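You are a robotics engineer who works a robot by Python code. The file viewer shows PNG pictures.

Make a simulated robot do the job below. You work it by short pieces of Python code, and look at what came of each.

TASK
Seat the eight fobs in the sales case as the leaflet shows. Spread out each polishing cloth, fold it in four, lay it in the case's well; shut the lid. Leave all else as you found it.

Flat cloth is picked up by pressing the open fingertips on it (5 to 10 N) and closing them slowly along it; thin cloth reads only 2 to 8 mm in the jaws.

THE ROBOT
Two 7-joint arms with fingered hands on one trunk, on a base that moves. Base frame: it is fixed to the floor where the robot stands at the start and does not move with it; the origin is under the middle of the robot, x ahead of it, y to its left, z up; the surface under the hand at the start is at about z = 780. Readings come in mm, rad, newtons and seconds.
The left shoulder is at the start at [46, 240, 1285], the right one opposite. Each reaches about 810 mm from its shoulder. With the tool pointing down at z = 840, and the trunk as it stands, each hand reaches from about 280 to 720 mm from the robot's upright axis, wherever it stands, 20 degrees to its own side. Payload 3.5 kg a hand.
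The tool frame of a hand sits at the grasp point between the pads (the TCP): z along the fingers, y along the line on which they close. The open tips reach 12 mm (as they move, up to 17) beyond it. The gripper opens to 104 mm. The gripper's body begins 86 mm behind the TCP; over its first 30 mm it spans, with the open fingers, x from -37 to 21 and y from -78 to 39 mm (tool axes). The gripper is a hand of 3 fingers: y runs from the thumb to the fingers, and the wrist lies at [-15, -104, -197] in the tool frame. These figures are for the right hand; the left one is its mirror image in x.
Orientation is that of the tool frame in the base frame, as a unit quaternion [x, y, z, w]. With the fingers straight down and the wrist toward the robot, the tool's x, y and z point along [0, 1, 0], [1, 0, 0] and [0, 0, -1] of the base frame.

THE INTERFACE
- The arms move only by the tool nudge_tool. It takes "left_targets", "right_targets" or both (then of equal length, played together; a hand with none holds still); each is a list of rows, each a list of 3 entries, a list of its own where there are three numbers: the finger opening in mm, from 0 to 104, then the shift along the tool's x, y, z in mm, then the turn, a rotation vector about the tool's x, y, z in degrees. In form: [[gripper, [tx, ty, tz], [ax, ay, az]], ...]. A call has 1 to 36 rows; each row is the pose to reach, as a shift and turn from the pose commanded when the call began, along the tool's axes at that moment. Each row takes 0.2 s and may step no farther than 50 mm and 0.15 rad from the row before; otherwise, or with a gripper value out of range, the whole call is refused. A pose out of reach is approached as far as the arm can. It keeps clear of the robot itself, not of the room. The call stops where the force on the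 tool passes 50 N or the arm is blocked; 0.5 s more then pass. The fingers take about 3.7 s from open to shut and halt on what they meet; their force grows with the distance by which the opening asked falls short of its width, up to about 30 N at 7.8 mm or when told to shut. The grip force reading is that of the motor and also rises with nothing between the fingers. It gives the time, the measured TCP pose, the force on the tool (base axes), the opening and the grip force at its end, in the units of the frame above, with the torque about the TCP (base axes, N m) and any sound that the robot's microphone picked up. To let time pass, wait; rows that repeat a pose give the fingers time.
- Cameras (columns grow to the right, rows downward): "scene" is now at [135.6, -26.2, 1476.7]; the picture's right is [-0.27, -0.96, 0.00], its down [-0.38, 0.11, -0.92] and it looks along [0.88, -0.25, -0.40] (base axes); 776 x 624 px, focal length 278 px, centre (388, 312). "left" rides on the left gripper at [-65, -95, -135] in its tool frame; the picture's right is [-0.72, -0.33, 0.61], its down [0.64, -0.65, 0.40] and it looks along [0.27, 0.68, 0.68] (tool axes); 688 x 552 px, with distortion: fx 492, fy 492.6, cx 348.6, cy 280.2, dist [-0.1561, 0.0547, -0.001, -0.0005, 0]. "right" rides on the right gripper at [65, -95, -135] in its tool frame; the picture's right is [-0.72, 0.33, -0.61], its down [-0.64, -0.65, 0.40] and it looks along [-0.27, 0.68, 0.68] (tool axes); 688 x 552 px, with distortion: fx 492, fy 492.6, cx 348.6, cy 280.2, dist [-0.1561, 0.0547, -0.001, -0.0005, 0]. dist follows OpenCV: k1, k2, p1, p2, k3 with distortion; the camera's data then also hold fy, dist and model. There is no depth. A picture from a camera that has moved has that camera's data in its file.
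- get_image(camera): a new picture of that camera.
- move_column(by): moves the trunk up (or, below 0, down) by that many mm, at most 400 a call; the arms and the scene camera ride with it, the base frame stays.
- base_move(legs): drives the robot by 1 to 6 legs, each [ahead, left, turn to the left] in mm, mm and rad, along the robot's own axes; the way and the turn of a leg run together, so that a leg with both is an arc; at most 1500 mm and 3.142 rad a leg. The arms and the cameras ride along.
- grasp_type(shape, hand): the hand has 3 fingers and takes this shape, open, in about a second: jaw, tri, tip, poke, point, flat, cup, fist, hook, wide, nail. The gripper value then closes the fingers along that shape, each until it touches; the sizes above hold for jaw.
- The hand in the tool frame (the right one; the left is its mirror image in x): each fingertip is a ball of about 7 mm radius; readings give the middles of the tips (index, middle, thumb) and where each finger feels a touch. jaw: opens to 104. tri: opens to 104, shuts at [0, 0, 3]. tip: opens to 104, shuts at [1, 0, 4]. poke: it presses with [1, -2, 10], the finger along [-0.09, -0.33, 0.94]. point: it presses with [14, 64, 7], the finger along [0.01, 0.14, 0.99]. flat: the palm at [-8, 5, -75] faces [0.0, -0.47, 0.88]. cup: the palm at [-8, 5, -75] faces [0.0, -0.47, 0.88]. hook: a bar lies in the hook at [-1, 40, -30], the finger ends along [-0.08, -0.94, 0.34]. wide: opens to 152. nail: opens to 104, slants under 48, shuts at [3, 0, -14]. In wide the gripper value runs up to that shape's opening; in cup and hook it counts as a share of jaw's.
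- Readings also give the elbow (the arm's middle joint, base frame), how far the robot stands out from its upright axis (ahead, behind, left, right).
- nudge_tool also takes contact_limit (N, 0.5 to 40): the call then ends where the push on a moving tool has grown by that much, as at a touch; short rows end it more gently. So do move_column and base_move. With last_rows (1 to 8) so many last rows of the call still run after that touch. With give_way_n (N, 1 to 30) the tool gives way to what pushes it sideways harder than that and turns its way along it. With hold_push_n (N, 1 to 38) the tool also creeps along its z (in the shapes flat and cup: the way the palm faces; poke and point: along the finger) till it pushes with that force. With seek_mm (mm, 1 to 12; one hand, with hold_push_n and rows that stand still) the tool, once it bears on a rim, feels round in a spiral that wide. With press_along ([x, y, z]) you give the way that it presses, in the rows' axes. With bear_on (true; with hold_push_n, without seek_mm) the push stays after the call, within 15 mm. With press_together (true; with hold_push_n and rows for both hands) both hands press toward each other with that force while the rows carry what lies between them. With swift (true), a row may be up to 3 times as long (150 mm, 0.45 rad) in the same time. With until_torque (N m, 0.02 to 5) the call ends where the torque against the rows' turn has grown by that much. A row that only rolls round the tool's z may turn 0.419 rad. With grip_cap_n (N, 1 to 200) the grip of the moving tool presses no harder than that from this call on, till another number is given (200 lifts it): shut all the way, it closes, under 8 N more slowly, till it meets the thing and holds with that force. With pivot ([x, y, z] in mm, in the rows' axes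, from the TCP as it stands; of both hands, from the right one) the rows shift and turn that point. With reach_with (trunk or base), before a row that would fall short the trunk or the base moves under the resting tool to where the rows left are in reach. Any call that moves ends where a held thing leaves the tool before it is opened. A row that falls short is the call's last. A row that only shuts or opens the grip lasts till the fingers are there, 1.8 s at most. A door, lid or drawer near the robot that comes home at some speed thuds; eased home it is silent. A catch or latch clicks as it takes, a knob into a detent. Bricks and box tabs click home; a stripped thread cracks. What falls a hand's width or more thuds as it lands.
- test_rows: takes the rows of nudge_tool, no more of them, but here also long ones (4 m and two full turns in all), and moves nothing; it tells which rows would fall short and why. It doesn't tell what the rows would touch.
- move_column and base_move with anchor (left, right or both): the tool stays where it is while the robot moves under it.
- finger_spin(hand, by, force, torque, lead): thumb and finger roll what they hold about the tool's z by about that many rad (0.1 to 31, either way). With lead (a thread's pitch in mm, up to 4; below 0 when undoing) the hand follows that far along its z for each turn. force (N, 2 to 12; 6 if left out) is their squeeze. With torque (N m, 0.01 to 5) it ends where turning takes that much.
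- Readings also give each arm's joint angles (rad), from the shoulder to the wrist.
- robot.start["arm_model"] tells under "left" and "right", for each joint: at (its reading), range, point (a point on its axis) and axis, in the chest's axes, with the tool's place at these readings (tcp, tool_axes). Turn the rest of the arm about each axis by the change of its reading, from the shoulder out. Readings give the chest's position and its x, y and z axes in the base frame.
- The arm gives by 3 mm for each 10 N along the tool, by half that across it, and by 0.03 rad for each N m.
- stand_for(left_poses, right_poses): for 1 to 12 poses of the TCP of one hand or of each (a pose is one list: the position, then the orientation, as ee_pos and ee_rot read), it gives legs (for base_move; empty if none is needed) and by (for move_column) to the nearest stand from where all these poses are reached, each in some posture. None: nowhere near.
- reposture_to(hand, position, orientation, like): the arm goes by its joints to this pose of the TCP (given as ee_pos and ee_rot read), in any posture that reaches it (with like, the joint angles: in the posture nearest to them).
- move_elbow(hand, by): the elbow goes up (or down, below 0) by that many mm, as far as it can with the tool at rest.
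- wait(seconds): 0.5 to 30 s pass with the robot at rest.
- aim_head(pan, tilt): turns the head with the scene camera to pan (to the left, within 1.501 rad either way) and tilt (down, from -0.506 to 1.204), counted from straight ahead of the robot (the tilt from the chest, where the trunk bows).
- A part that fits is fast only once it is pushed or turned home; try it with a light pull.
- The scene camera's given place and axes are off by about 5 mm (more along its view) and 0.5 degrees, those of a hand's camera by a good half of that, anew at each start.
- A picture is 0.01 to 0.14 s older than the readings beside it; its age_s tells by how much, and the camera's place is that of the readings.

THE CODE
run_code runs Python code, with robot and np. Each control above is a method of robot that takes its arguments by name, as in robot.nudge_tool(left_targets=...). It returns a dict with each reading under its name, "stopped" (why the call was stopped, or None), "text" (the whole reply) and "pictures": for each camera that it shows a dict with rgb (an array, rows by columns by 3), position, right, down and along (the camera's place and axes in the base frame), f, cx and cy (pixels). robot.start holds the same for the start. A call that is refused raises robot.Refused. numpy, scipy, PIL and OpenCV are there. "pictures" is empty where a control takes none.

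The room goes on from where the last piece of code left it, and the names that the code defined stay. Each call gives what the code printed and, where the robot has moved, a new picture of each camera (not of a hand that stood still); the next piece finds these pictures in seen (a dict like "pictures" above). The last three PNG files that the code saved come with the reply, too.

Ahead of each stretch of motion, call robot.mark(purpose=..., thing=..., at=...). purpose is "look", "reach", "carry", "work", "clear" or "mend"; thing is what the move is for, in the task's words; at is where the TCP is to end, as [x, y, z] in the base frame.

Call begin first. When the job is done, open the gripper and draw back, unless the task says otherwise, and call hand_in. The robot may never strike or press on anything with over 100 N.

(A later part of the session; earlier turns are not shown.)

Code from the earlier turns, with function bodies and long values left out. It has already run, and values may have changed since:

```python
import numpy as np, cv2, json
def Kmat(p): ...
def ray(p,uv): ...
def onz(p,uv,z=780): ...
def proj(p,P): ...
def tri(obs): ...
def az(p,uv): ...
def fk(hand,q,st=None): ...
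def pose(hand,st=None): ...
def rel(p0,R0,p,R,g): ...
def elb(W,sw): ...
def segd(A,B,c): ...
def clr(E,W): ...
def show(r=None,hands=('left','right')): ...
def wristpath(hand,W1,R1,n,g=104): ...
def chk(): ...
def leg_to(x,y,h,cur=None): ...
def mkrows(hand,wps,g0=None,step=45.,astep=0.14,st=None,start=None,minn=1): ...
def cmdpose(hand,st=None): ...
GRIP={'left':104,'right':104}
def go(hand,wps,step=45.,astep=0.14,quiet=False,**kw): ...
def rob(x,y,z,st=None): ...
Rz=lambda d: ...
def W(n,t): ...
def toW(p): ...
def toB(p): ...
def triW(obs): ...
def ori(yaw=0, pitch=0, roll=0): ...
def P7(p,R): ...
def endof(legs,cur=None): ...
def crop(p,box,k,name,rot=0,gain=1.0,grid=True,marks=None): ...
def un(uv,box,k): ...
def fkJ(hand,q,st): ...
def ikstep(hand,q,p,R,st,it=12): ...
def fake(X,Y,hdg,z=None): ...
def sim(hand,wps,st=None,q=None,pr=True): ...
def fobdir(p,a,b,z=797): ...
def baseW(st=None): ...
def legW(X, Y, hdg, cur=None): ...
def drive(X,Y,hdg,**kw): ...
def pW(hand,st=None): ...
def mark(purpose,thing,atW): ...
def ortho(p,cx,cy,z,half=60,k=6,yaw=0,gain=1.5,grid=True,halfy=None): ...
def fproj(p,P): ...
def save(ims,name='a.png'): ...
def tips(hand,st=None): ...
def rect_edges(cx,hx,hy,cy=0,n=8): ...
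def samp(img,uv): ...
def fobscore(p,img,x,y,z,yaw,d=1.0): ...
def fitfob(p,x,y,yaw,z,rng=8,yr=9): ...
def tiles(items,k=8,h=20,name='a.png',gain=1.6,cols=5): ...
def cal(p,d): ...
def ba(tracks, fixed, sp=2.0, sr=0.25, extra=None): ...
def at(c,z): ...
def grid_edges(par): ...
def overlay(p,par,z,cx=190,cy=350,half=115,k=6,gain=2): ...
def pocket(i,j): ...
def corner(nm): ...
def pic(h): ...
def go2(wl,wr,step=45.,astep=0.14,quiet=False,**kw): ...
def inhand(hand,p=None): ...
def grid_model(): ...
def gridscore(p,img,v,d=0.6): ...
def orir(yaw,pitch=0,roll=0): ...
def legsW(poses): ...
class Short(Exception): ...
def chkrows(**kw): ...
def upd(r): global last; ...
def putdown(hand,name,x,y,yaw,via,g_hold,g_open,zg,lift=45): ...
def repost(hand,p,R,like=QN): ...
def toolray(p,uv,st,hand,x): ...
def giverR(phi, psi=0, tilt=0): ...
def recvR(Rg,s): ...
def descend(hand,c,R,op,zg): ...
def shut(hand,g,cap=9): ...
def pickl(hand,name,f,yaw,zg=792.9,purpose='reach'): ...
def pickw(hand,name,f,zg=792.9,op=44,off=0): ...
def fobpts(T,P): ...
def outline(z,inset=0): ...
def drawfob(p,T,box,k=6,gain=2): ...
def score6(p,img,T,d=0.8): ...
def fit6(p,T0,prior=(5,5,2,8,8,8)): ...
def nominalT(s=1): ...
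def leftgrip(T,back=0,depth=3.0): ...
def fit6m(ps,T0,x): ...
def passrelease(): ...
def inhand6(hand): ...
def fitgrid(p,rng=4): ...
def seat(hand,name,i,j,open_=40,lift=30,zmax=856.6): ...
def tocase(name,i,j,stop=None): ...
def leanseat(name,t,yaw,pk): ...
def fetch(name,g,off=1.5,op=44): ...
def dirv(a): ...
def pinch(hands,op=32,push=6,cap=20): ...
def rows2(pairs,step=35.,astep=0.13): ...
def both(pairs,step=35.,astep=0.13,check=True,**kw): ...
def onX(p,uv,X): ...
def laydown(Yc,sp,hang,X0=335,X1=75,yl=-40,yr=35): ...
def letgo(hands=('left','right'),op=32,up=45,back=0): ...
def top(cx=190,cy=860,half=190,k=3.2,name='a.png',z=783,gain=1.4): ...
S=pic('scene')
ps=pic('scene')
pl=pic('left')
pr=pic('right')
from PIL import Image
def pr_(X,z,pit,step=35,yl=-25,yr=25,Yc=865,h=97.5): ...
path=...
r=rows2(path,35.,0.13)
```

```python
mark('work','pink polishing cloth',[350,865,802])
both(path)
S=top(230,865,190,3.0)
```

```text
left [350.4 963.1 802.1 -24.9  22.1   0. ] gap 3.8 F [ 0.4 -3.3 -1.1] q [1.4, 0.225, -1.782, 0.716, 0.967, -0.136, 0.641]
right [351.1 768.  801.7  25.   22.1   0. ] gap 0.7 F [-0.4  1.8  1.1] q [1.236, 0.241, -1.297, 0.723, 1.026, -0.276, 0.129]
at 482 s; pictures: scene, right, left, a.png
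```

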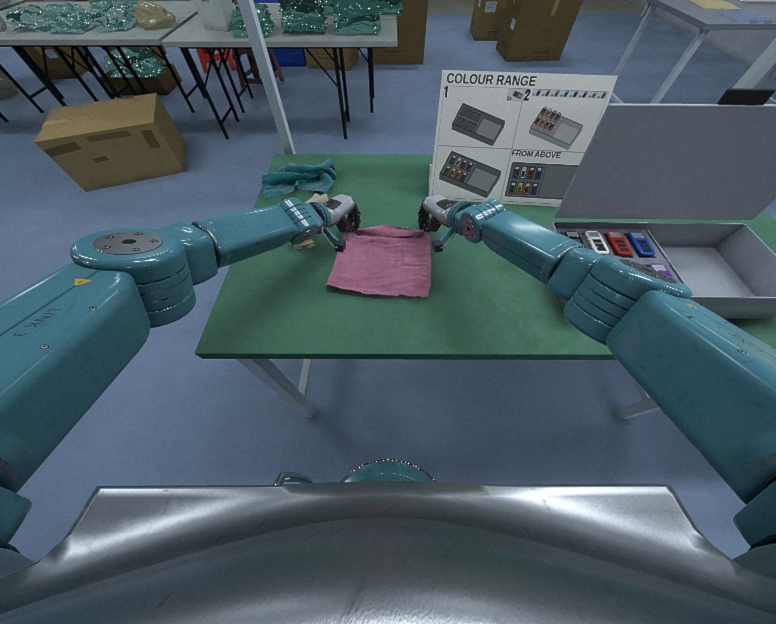

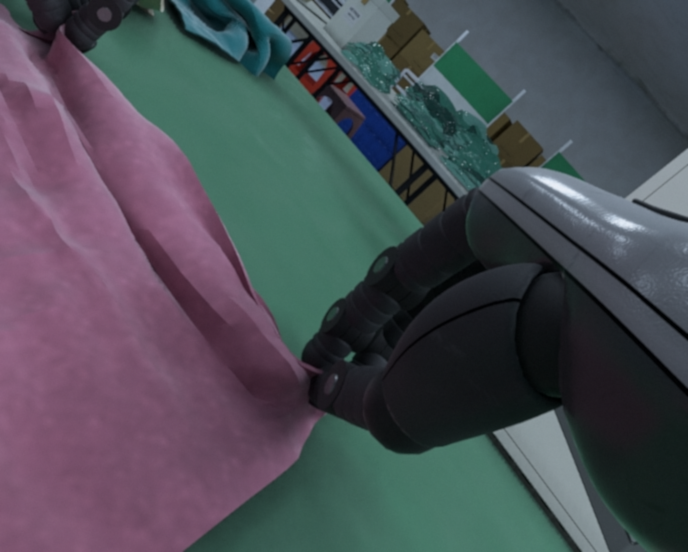

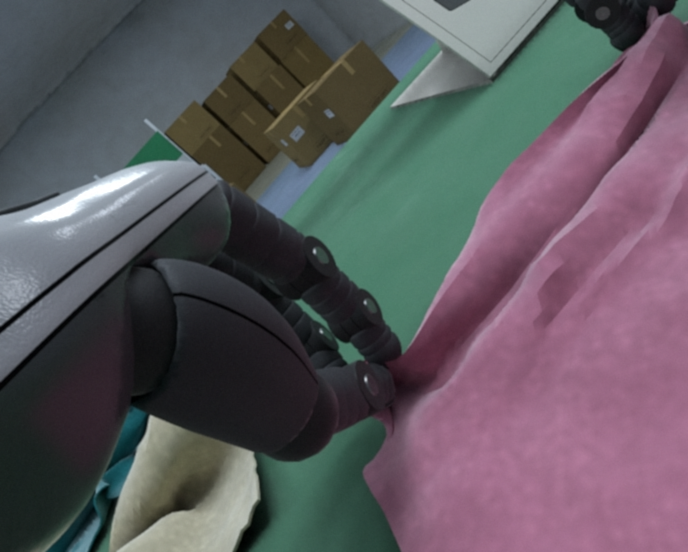

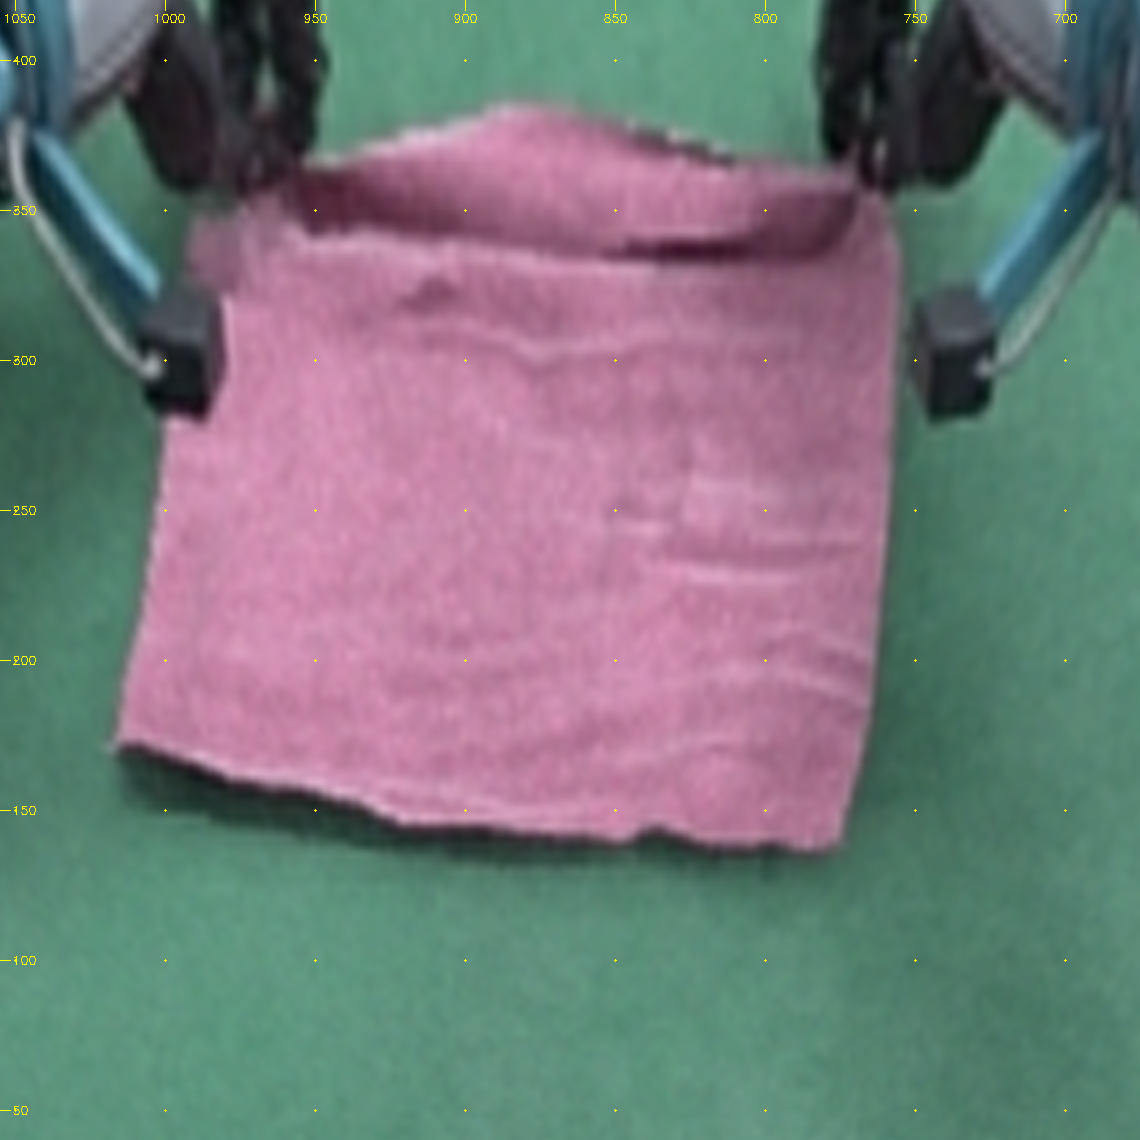

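```python
p1=[pr_(366,799,24,10)]
r=rows2(p1);print(chkrows(left_targets=r['left'],right_targets=r['right']))
def pg(X,z,pit,g,step=35,yl=-25,yr=25,Yc=865,h=97.5): return ([X,Yc+h,z],ori(yl,pit),[X,Yc-h,z],ori(yr,pit),step,g)
path=[pg(366,799,24,0,10),pg(366,799,24,18),pg(366,799,24,18),pg(382,799,27,18,8),pg(375,840,25,26,25),pg(150,880,5,26,45,-15,15,888,100)]
r=rows2(path);print(chkrows(left_targets=r['left'],right_targets=r['right']))
```

```text
['every row is in reach']
['left hand would fall short: row 5, 6 (row 5: joint 3 at its end (1 is at the shoulder); short by 3.0 mm and 0.017 rad; another posture of the arm reaches the last pose; with reach_with the robot looks for a place from which the rows are in reach)', 'right hand would fall short: row 6 (row 6: the arm is stretched; short by 6.0 mm and 0.017 rad; another posture of the arm reaches the last pose; with reach_with the robot looks for a place from which the rows are in reach)']
at 482 s; pictures: scene
```

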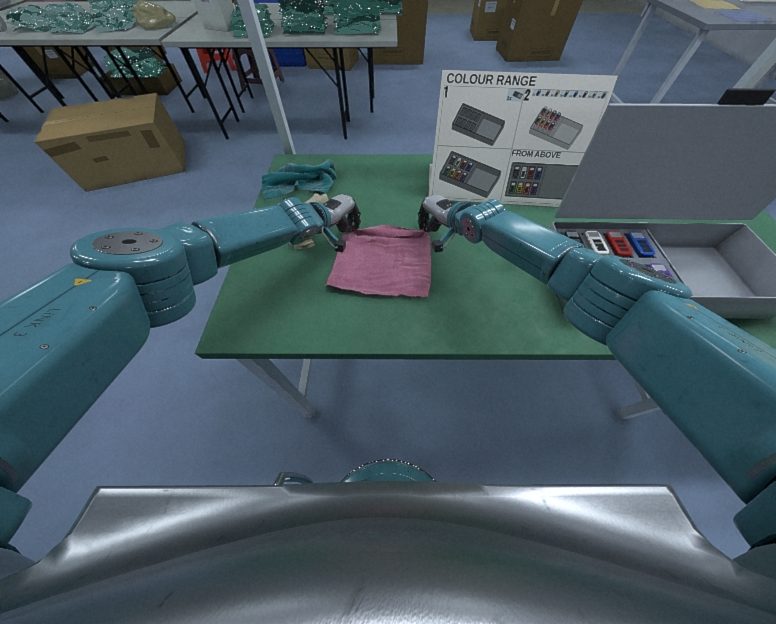

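```python
path=[pg(362,799,25,0,10),pg(362,799,25,18),pg(362,799,25,18),pg(376,800,29,18,8),pg(366,840,25,26,25),pg(150,880,5,26,45,-15,15,888,100)]
mark('clear','pink polishing cloth',[150,888,880])
both(path)
S=top(260,875,170,3.4)
```

```text
left [150.  987.7 879.4 -15.1   5.1   0.2] gap 24.8 F [ 0.6 -0.8 -0.6] q [1.299, 0.707, -1.375, 1.958, 0.607, -1.203, 1.058]
right [149.3 786.9 879.2  14.9   5.   -0.1] gap 24.5 F [-0.5 -0.5  0. ] q [1.211, 0.581, -1.272, 1.922, 0.548, -1.307, 1.028]
at 486 s; pictures: scene, right, left, a.png
```

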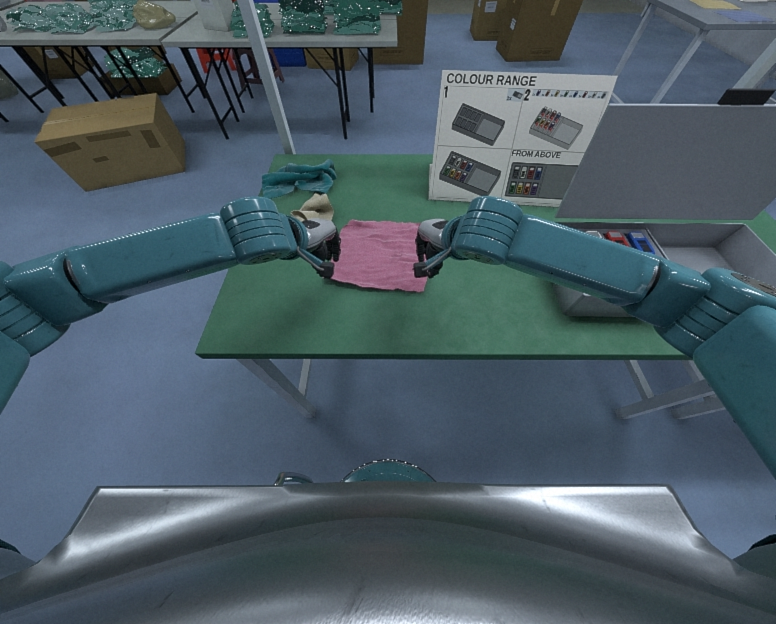

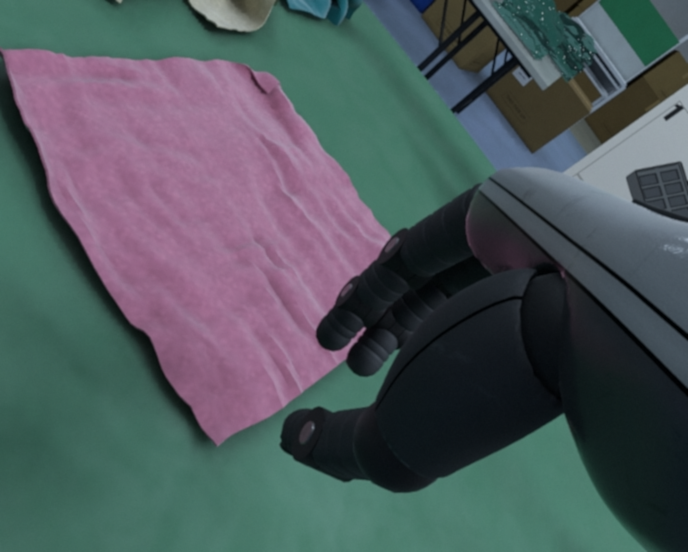

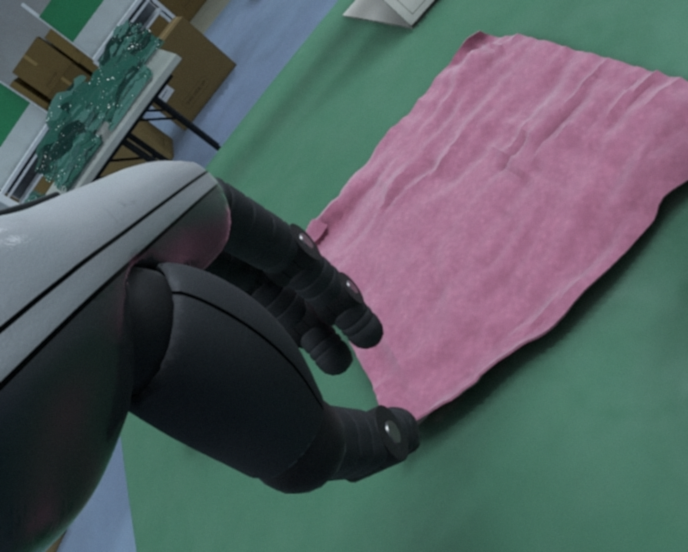

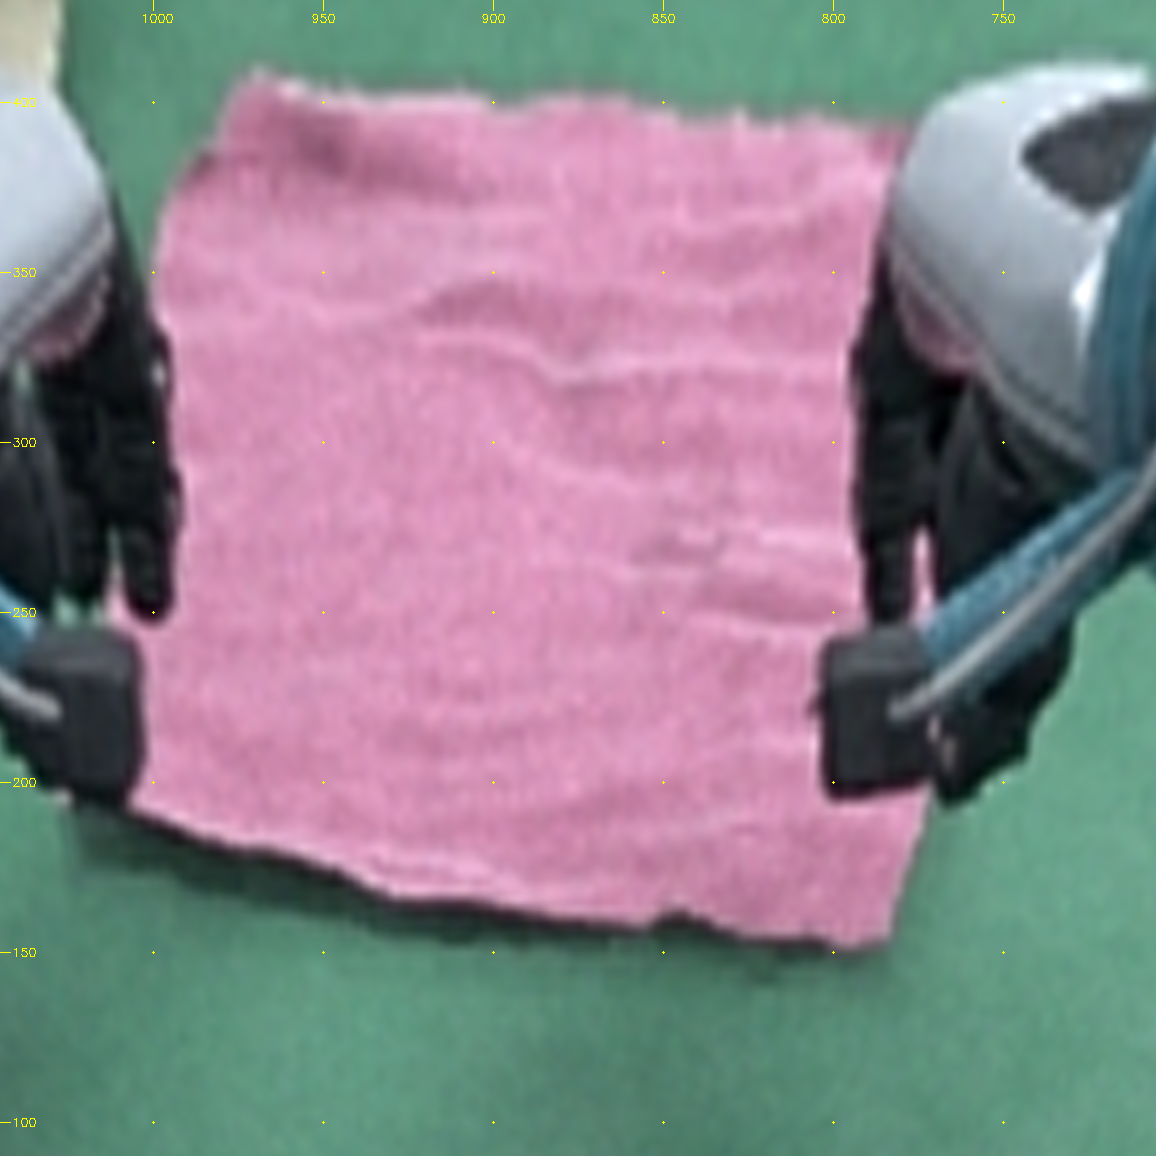

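```python
pl=pic('left');pr=pic('right');S=pic('scene')
save([ortho(pl,280,885,783,150,2.6,gain=1.3),ortho(pr,280,885,783,150,2.6,gain=1.3)],'a.png')
def uvW(p,P): return fproj(p,toB(np.array([P],float)))[0]
print('nearR',triW([(pr,(218,445)),(S,uvW(S,[152,783,783]))]))
print('nearL',triW([(pr,(2,50)),(S,uvW(S,[196,1020,783]))]))
```

```text
nearR (array([146.4, 784. , 790.6]), [0.2, 0.2])
nearL (array([ 185. , 1016. ,  797.2]), [0.6, 0.6])
at 486 s; pictures: a.png
```

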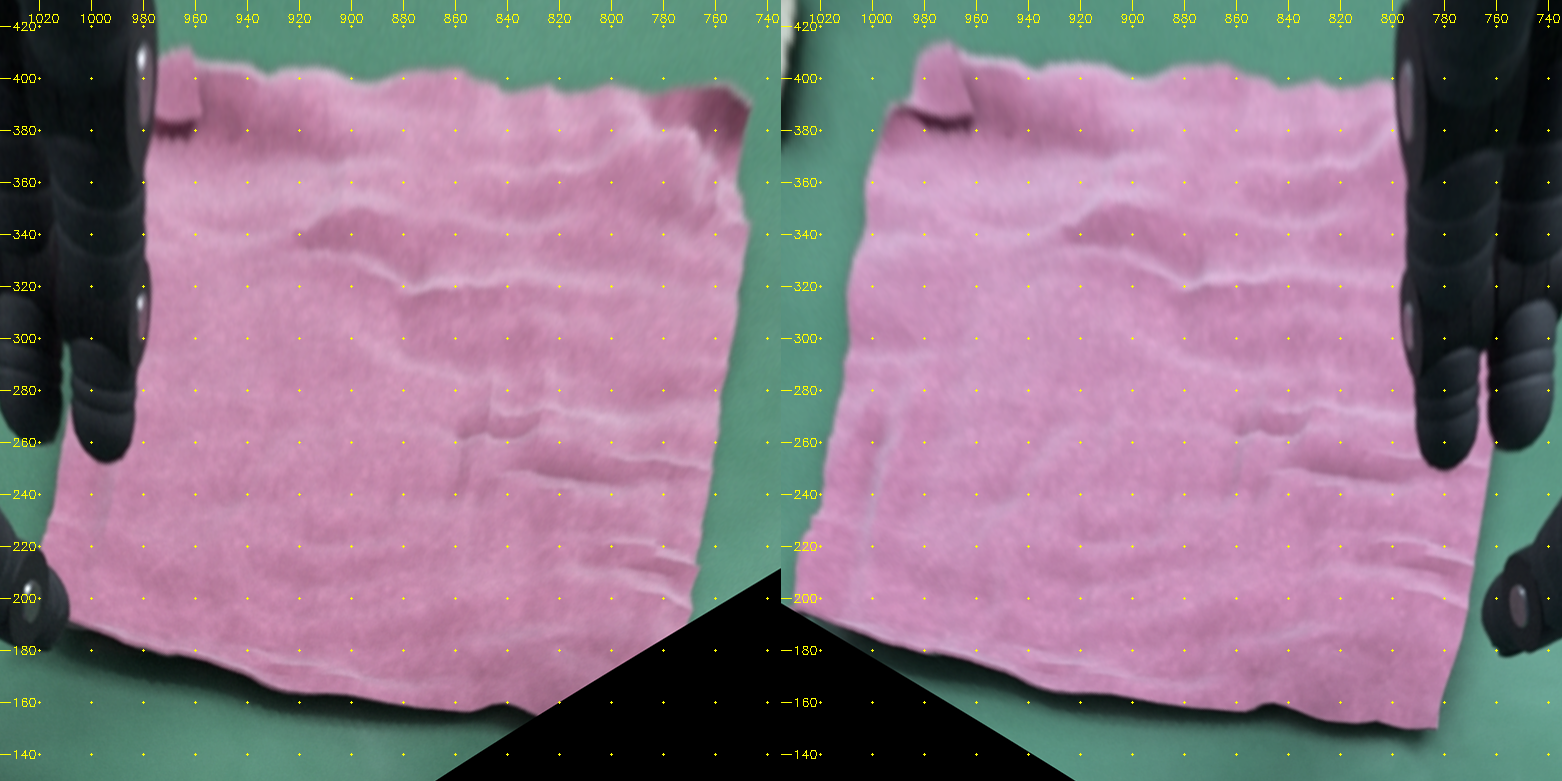

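```python
mark('reach','pink polishing cloth',[175,899,797])
drive(-280,885,0,anchor='both')
L=np.array([189,997,797.]);Rr=np.array([161,800,797.])
RL=ori(-21,0);RR=ori(8,0)
both([(L+[-8,0,25],RL,Rr+[-8,0,25],RR,40,28),(L+[-3,0,5],RL,Rr+[-3,0,5],RR,12,28),(L,RL,Rr,RR,12,28)])
pl=pic('left');pr=pic('right')
save([np.array(pl['rgb']),np.array(pr['rgb'])],'a.png')
```

```text
t 489.1 stopped None | base [1604.5, -456.9, -2.856] chest [1547.5, -471.2, 1167.7]
base W [-278.3  888.9    0.1]
left [189.4 998.  797.1 -21.    0.2   0. ] gap 26.2 F [-0.2 -0.8 -0.3] q [1.122, 0.744, -1.468, 2.053, 0.466, -1.145, 1.084]
right [161.1 800.1 796.8   8.    0.1  -0.1] gap 26.2 F [-0.3 -0.   0.2] q [0.988, 0.606, -1.393, 2.121, 0.297, -1.468, 1.299]
at 491 s; pictures: scene, right, left, a.png
```

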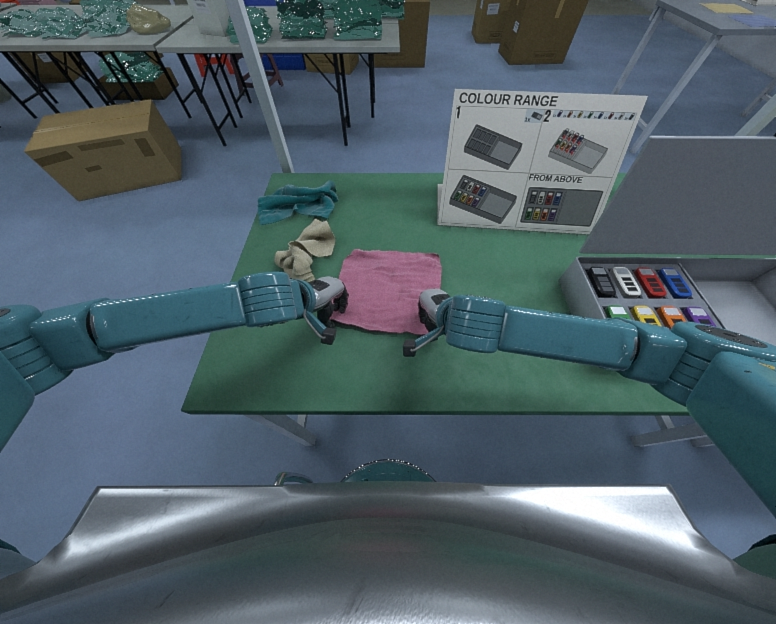

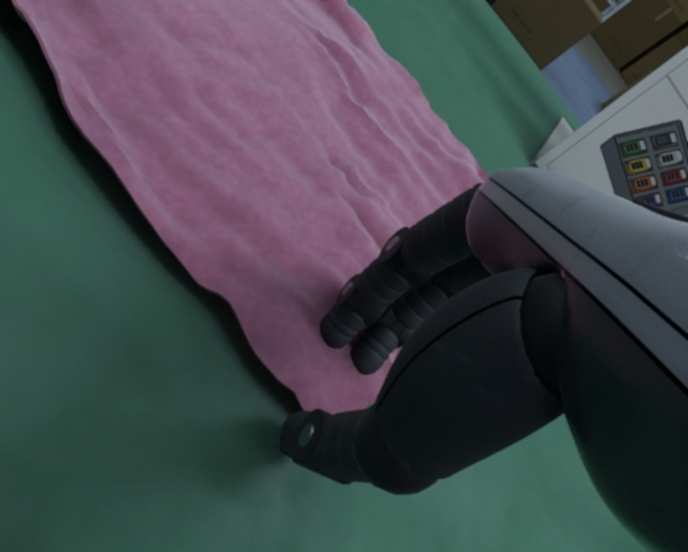

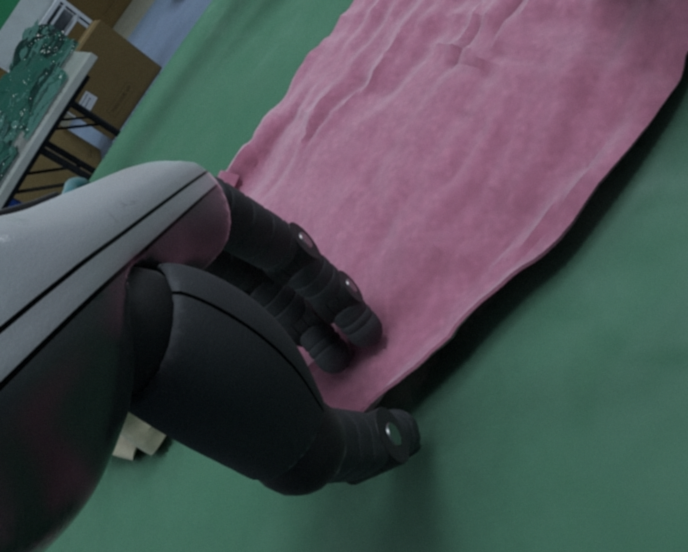

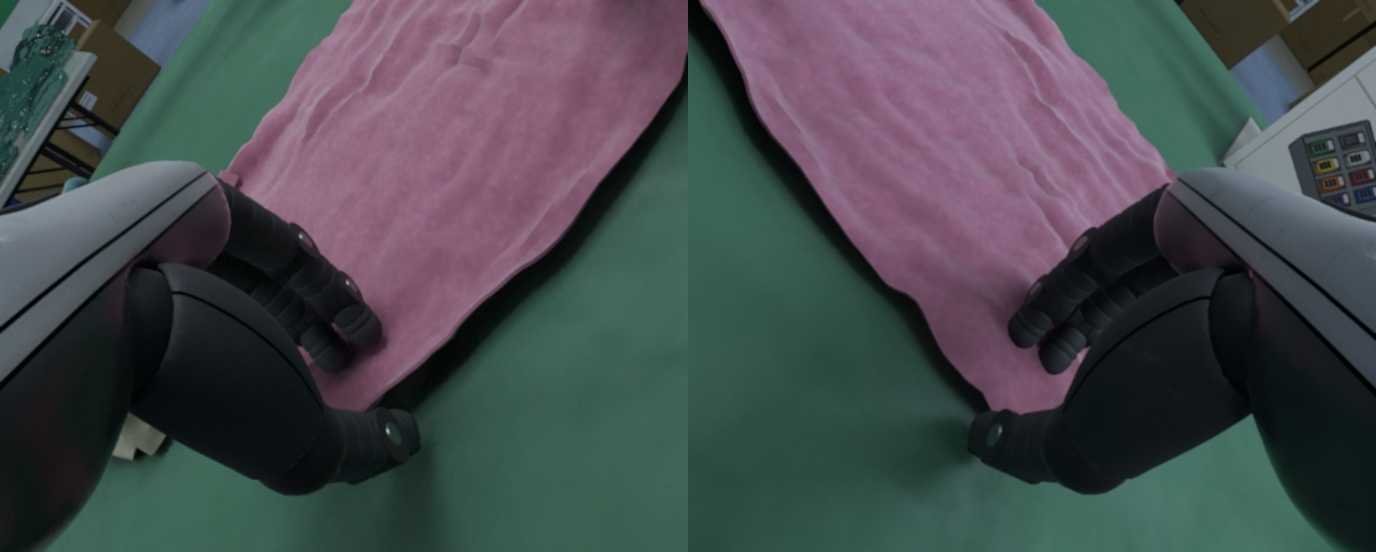

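```python
mark('work','pink polishing cloth',[270,888,885])
pinch(['left','right'],28,4)
L0=np.array(pW('left')[:3]);R0=np.array(pW('right')[:3])
L1=np.array([376,975,803.]);R1=np.array([360,776,803.])
def arc(t,z,pit,step=25): 
    a=L0+(L1-L0)*t;b=R0+(R1-R0)*t;a[2]=z;b[2]=z
    return (a,ori(-21,pit),b,ori(8,pit),step)
both([arc(0.04,815,0,12),arc(0.2,855,0),arc(0.5,880,0)])
```

```text
left [189.4 997.5 790.8 -20.9   0.4  -0.1] gap 3.5 gf 20.0 F [-1.4, -0.1, 4.3] None
right [161.7 800.2 792.    8.    0.2  -0. ] gap 2.4 gf 20.5 F [-0.6, 0.1, 4.0] None
[]
t 497.4 stopped stopped in row 3 (left hand): the held thing left the tool; the commanded pose is now the measured one | base [1604.5, -456.9, -2.856] chest [1546.9, -471.4, 1167.7]
left [1180.7, -693.4, 808.9] [-0.677, 0.736, -0.005, 0.002] F [-0.6, 0.8, -1.4] gap 0.0 gf 8.0 q [1.148, 0.733, -1.447, 2.049, 0.518, -1.173, 1.056] el [1449.0, -939.0, 1034.0]
right [1151.2, -496.3, 810.5] [0.841, -0.542, 0.0, 0.001] F [0.4, 0.0, -0.1] gap 0.0 gf 4.9 q [1.009, 0.604, -1.361, 2.128, 0.335, -1.487, 1.276] el [1225.0, -160.0, 994.0]
  >> left joints allow a turn about the tool's z of: [3.665, -2.094]
  >> right joints allow a turn about the tool's z of: [0.698, -4.014]
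  >> stopped in row 3 (left hand): the held thing left the tool; the commanded pose is now the measured one
Traceback (most recent call last):
  File "code105", line 8, in <module>
    both([arc(0.04,815,0,12),arc(0.2,855,0),arc(0.5,880,0)])
    ~~~~^^^^^^^^^^^^^^^^^^^^^^^^^^^^^^^^^^^^^^^^^^^^^^^^^^^^
  File "code89", line 19, in both
    upd(robot.nudge_tool(left_targets=r['left'],right_targets=r['right'],**kw))
    ~~~^^^^^^^^^^^^^^^^^^^^^^^^^^^^^^^^^^^^^^^^^^^^^^^^^^^^^^^^^^^^^^^^^^^^^^^^
  File "code47", line 6, in upd
    show(r);raise Short('fell short')
            ^^^^^^^^^^^^^^^^^^^^^^^^^
Short: fell short
at 497 s; pictures: scene, right, left
```

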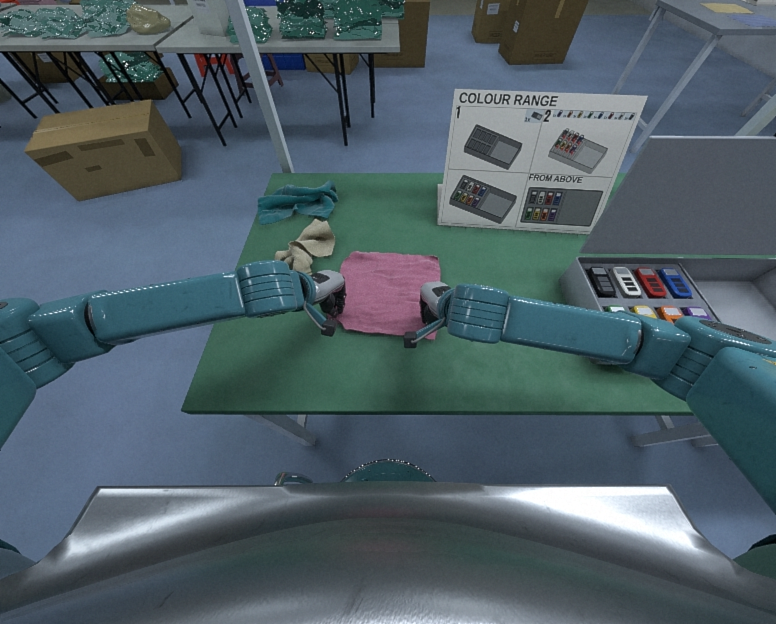

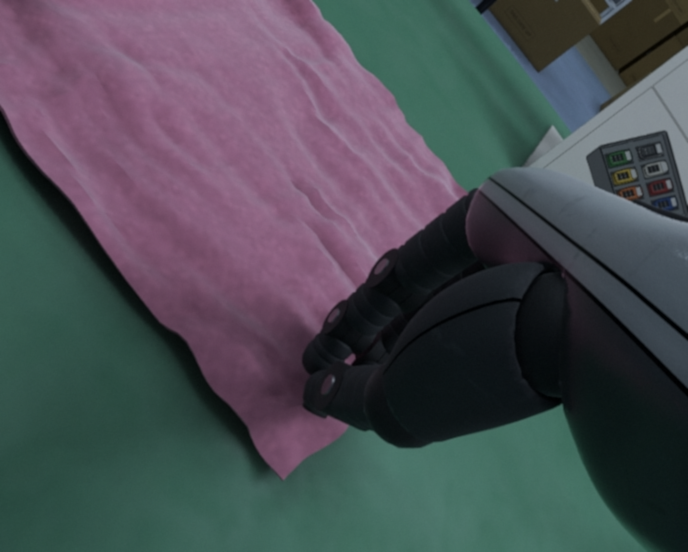

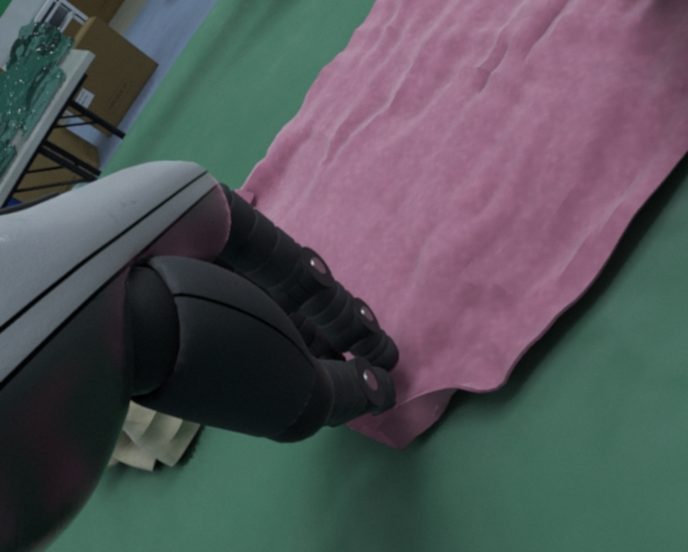

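```python
pl=pic('left');pr=pic('right');S=pic('scene')
print(pW('left'),pW('right'))
save([ortho(pl,195,985,785,60,6,gain=1.6),ortho(pr,175,810,785,60,6,gain=1.6)],'a.png')
save(ortho(S,270,885,783,160,3.2),'b.png')
```

```text
[194.9 996.9 808.9 -21.1  -0.6   0.2] [167.9 799.5 810.5   8.1   0.1   0.1]
at 497 s; pictures: a.png, b.png
```

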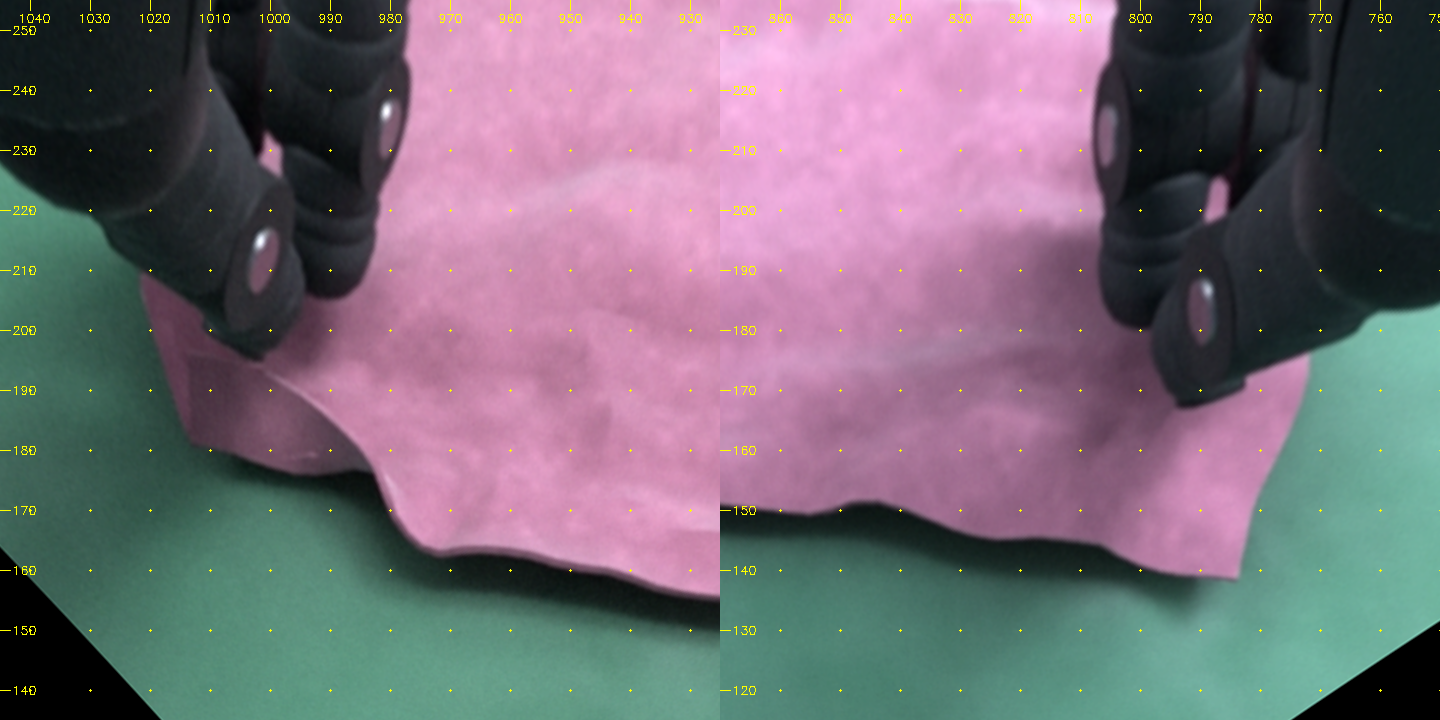

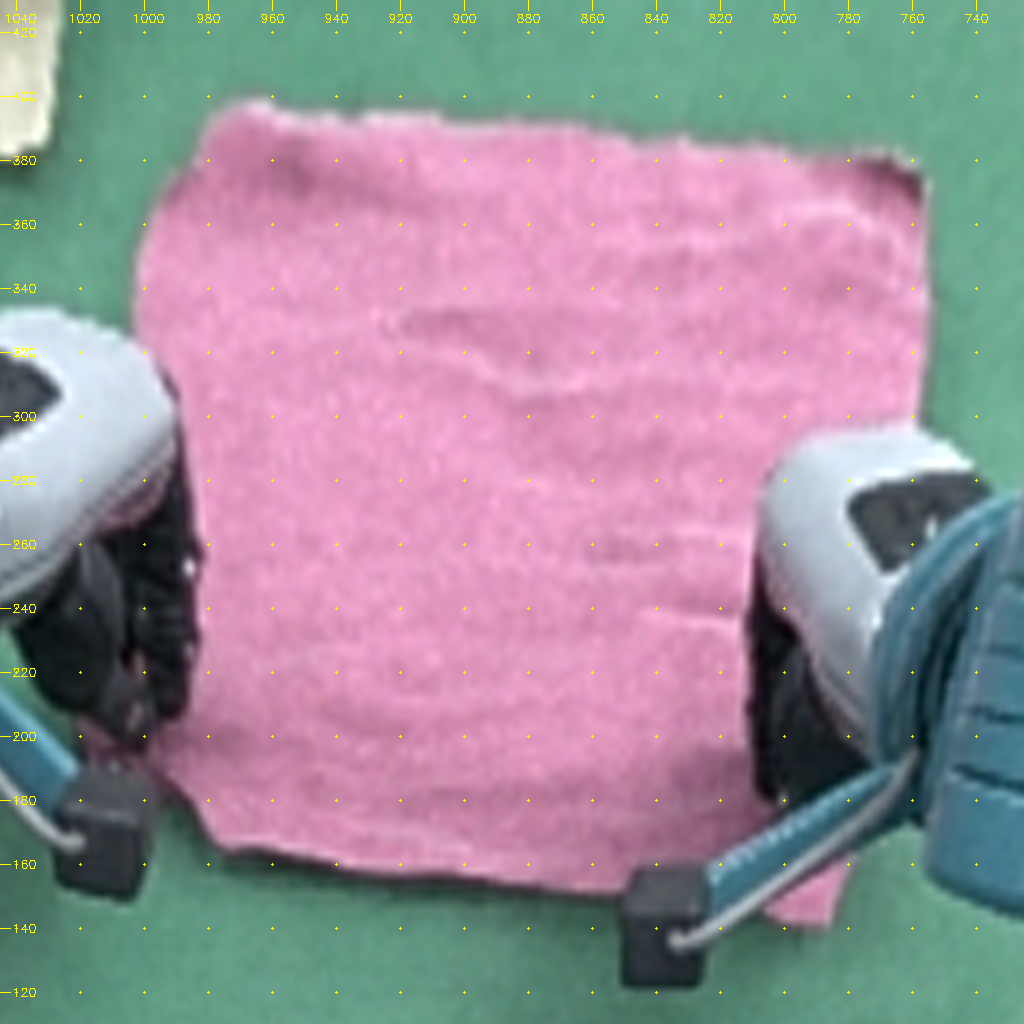

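```python
GRIP['left']=0;GRIP['right']=0
mark('mend','pink polishing cloth',[183,897,797])
L=np.array([197,995,797.]);Rr=np.array([168,799,797.])
both([(L+[0,0,16],RL,Rr+[0,0,16],RR,40,34),(L+[0,0,16],RL,Rr+[0,0,16],RR,40,34),(L,RL,Rr,RR,8,34)])
pl=pic('left');pr=pic('right');save([np.array(pl['rgb']),np.array(pr['rgb'])],'a.png')
pinch(['left','right'],34,7)
```

```text
left [196.5 995.4 796.7 -21.1   0.2   0. ] gap 31.1 F [ 0.6 -0.7 -0.6] q [1.119, 0.726, -1.45, 2.023, 0.478, -1.141, 1.063]
right [168.  799.1 797.2   8.1   0.1  -0.1] gap 33.2 F [ 0.1 -0.1 -0.2] q [0.984, 0.602, -1.372, 2.101, 0.305, -1.457, 1.276]
left [197.7 993.1 791.8 -21.2   0.7  -0.3] gap 5.9 gf 20.0 F [-1.3, 1.6, 8.0] None
right [168.6 799.1 792.4   8.1   0.4   0.1] gap 6.3 gf 19.6 F [0.4, -0.1, 6.4] None
[]
at 504 s; pictures: scene, right, left, a.png
```

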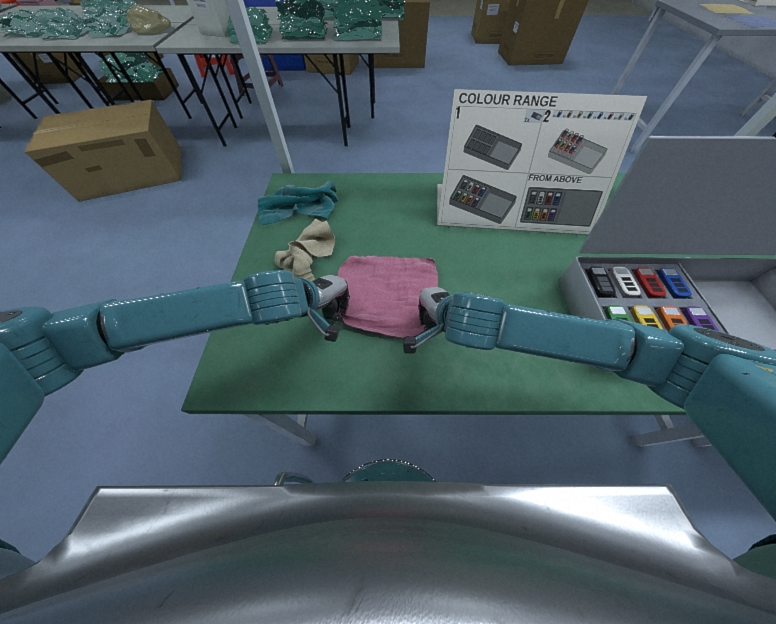

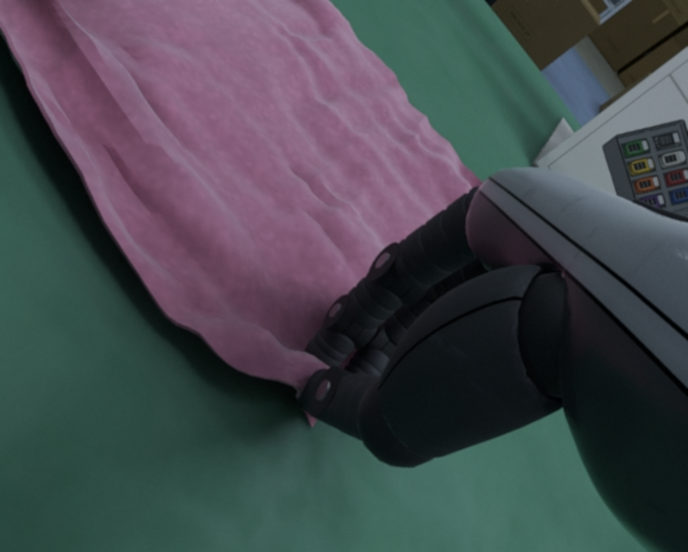

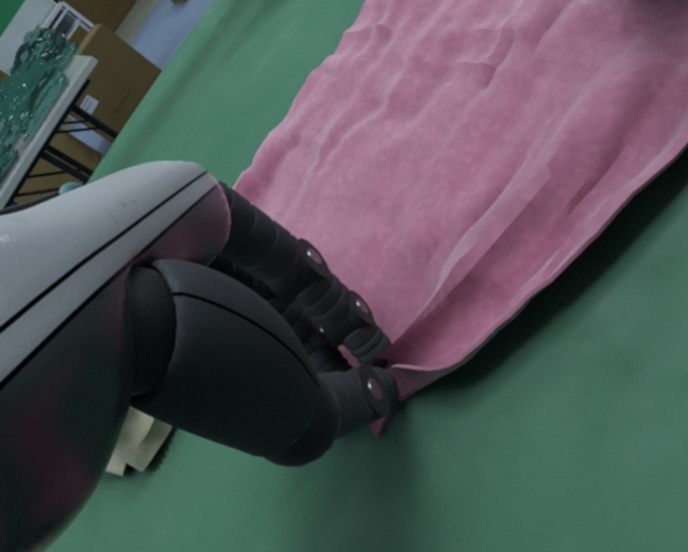

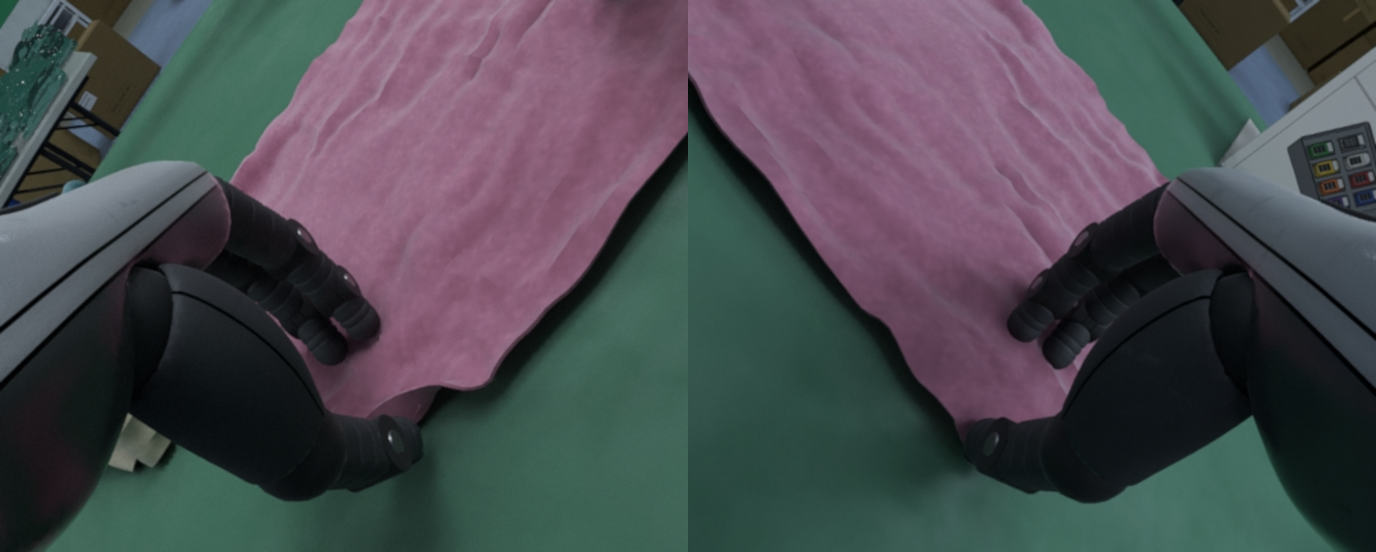

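```python
S=pic('scene');save(ortho(S,270,885,783,160,3.2),'b.png')
mark('work','pink polishing cloth',[310,880,850])
L0=np.array(pW('left')[:3]);R0=np.array(pW('right')[:3])
L1=np.array([349,977,803.]);R1=np.array([335,781,803.])
both([arc(0.03,815,0,10),arc(0.2,850,0),arc(0.5,866,-3),arc(0.75,852,-7)])
S=top(290,885,150,3.4)
```

```text
left [311.1 983.  846.1 -20.6  -7.6   0.3] gap 5.2 F [ 0.4 -1.5 -1.3] q [1.351, 0.469, -1.365, 1.478, 0.915, -1.154, 0.681]
right [293.1 785.5 848.2   8.2  -7.2  -0.3] gap 4.9 F [ 0.2  1.  -0.2] q [1.22, 0.461, -1.208, 1.602, 0.71, -1.365, 0.904]
at 507 s; pictures: scene, right, left, b.png, a.png
```

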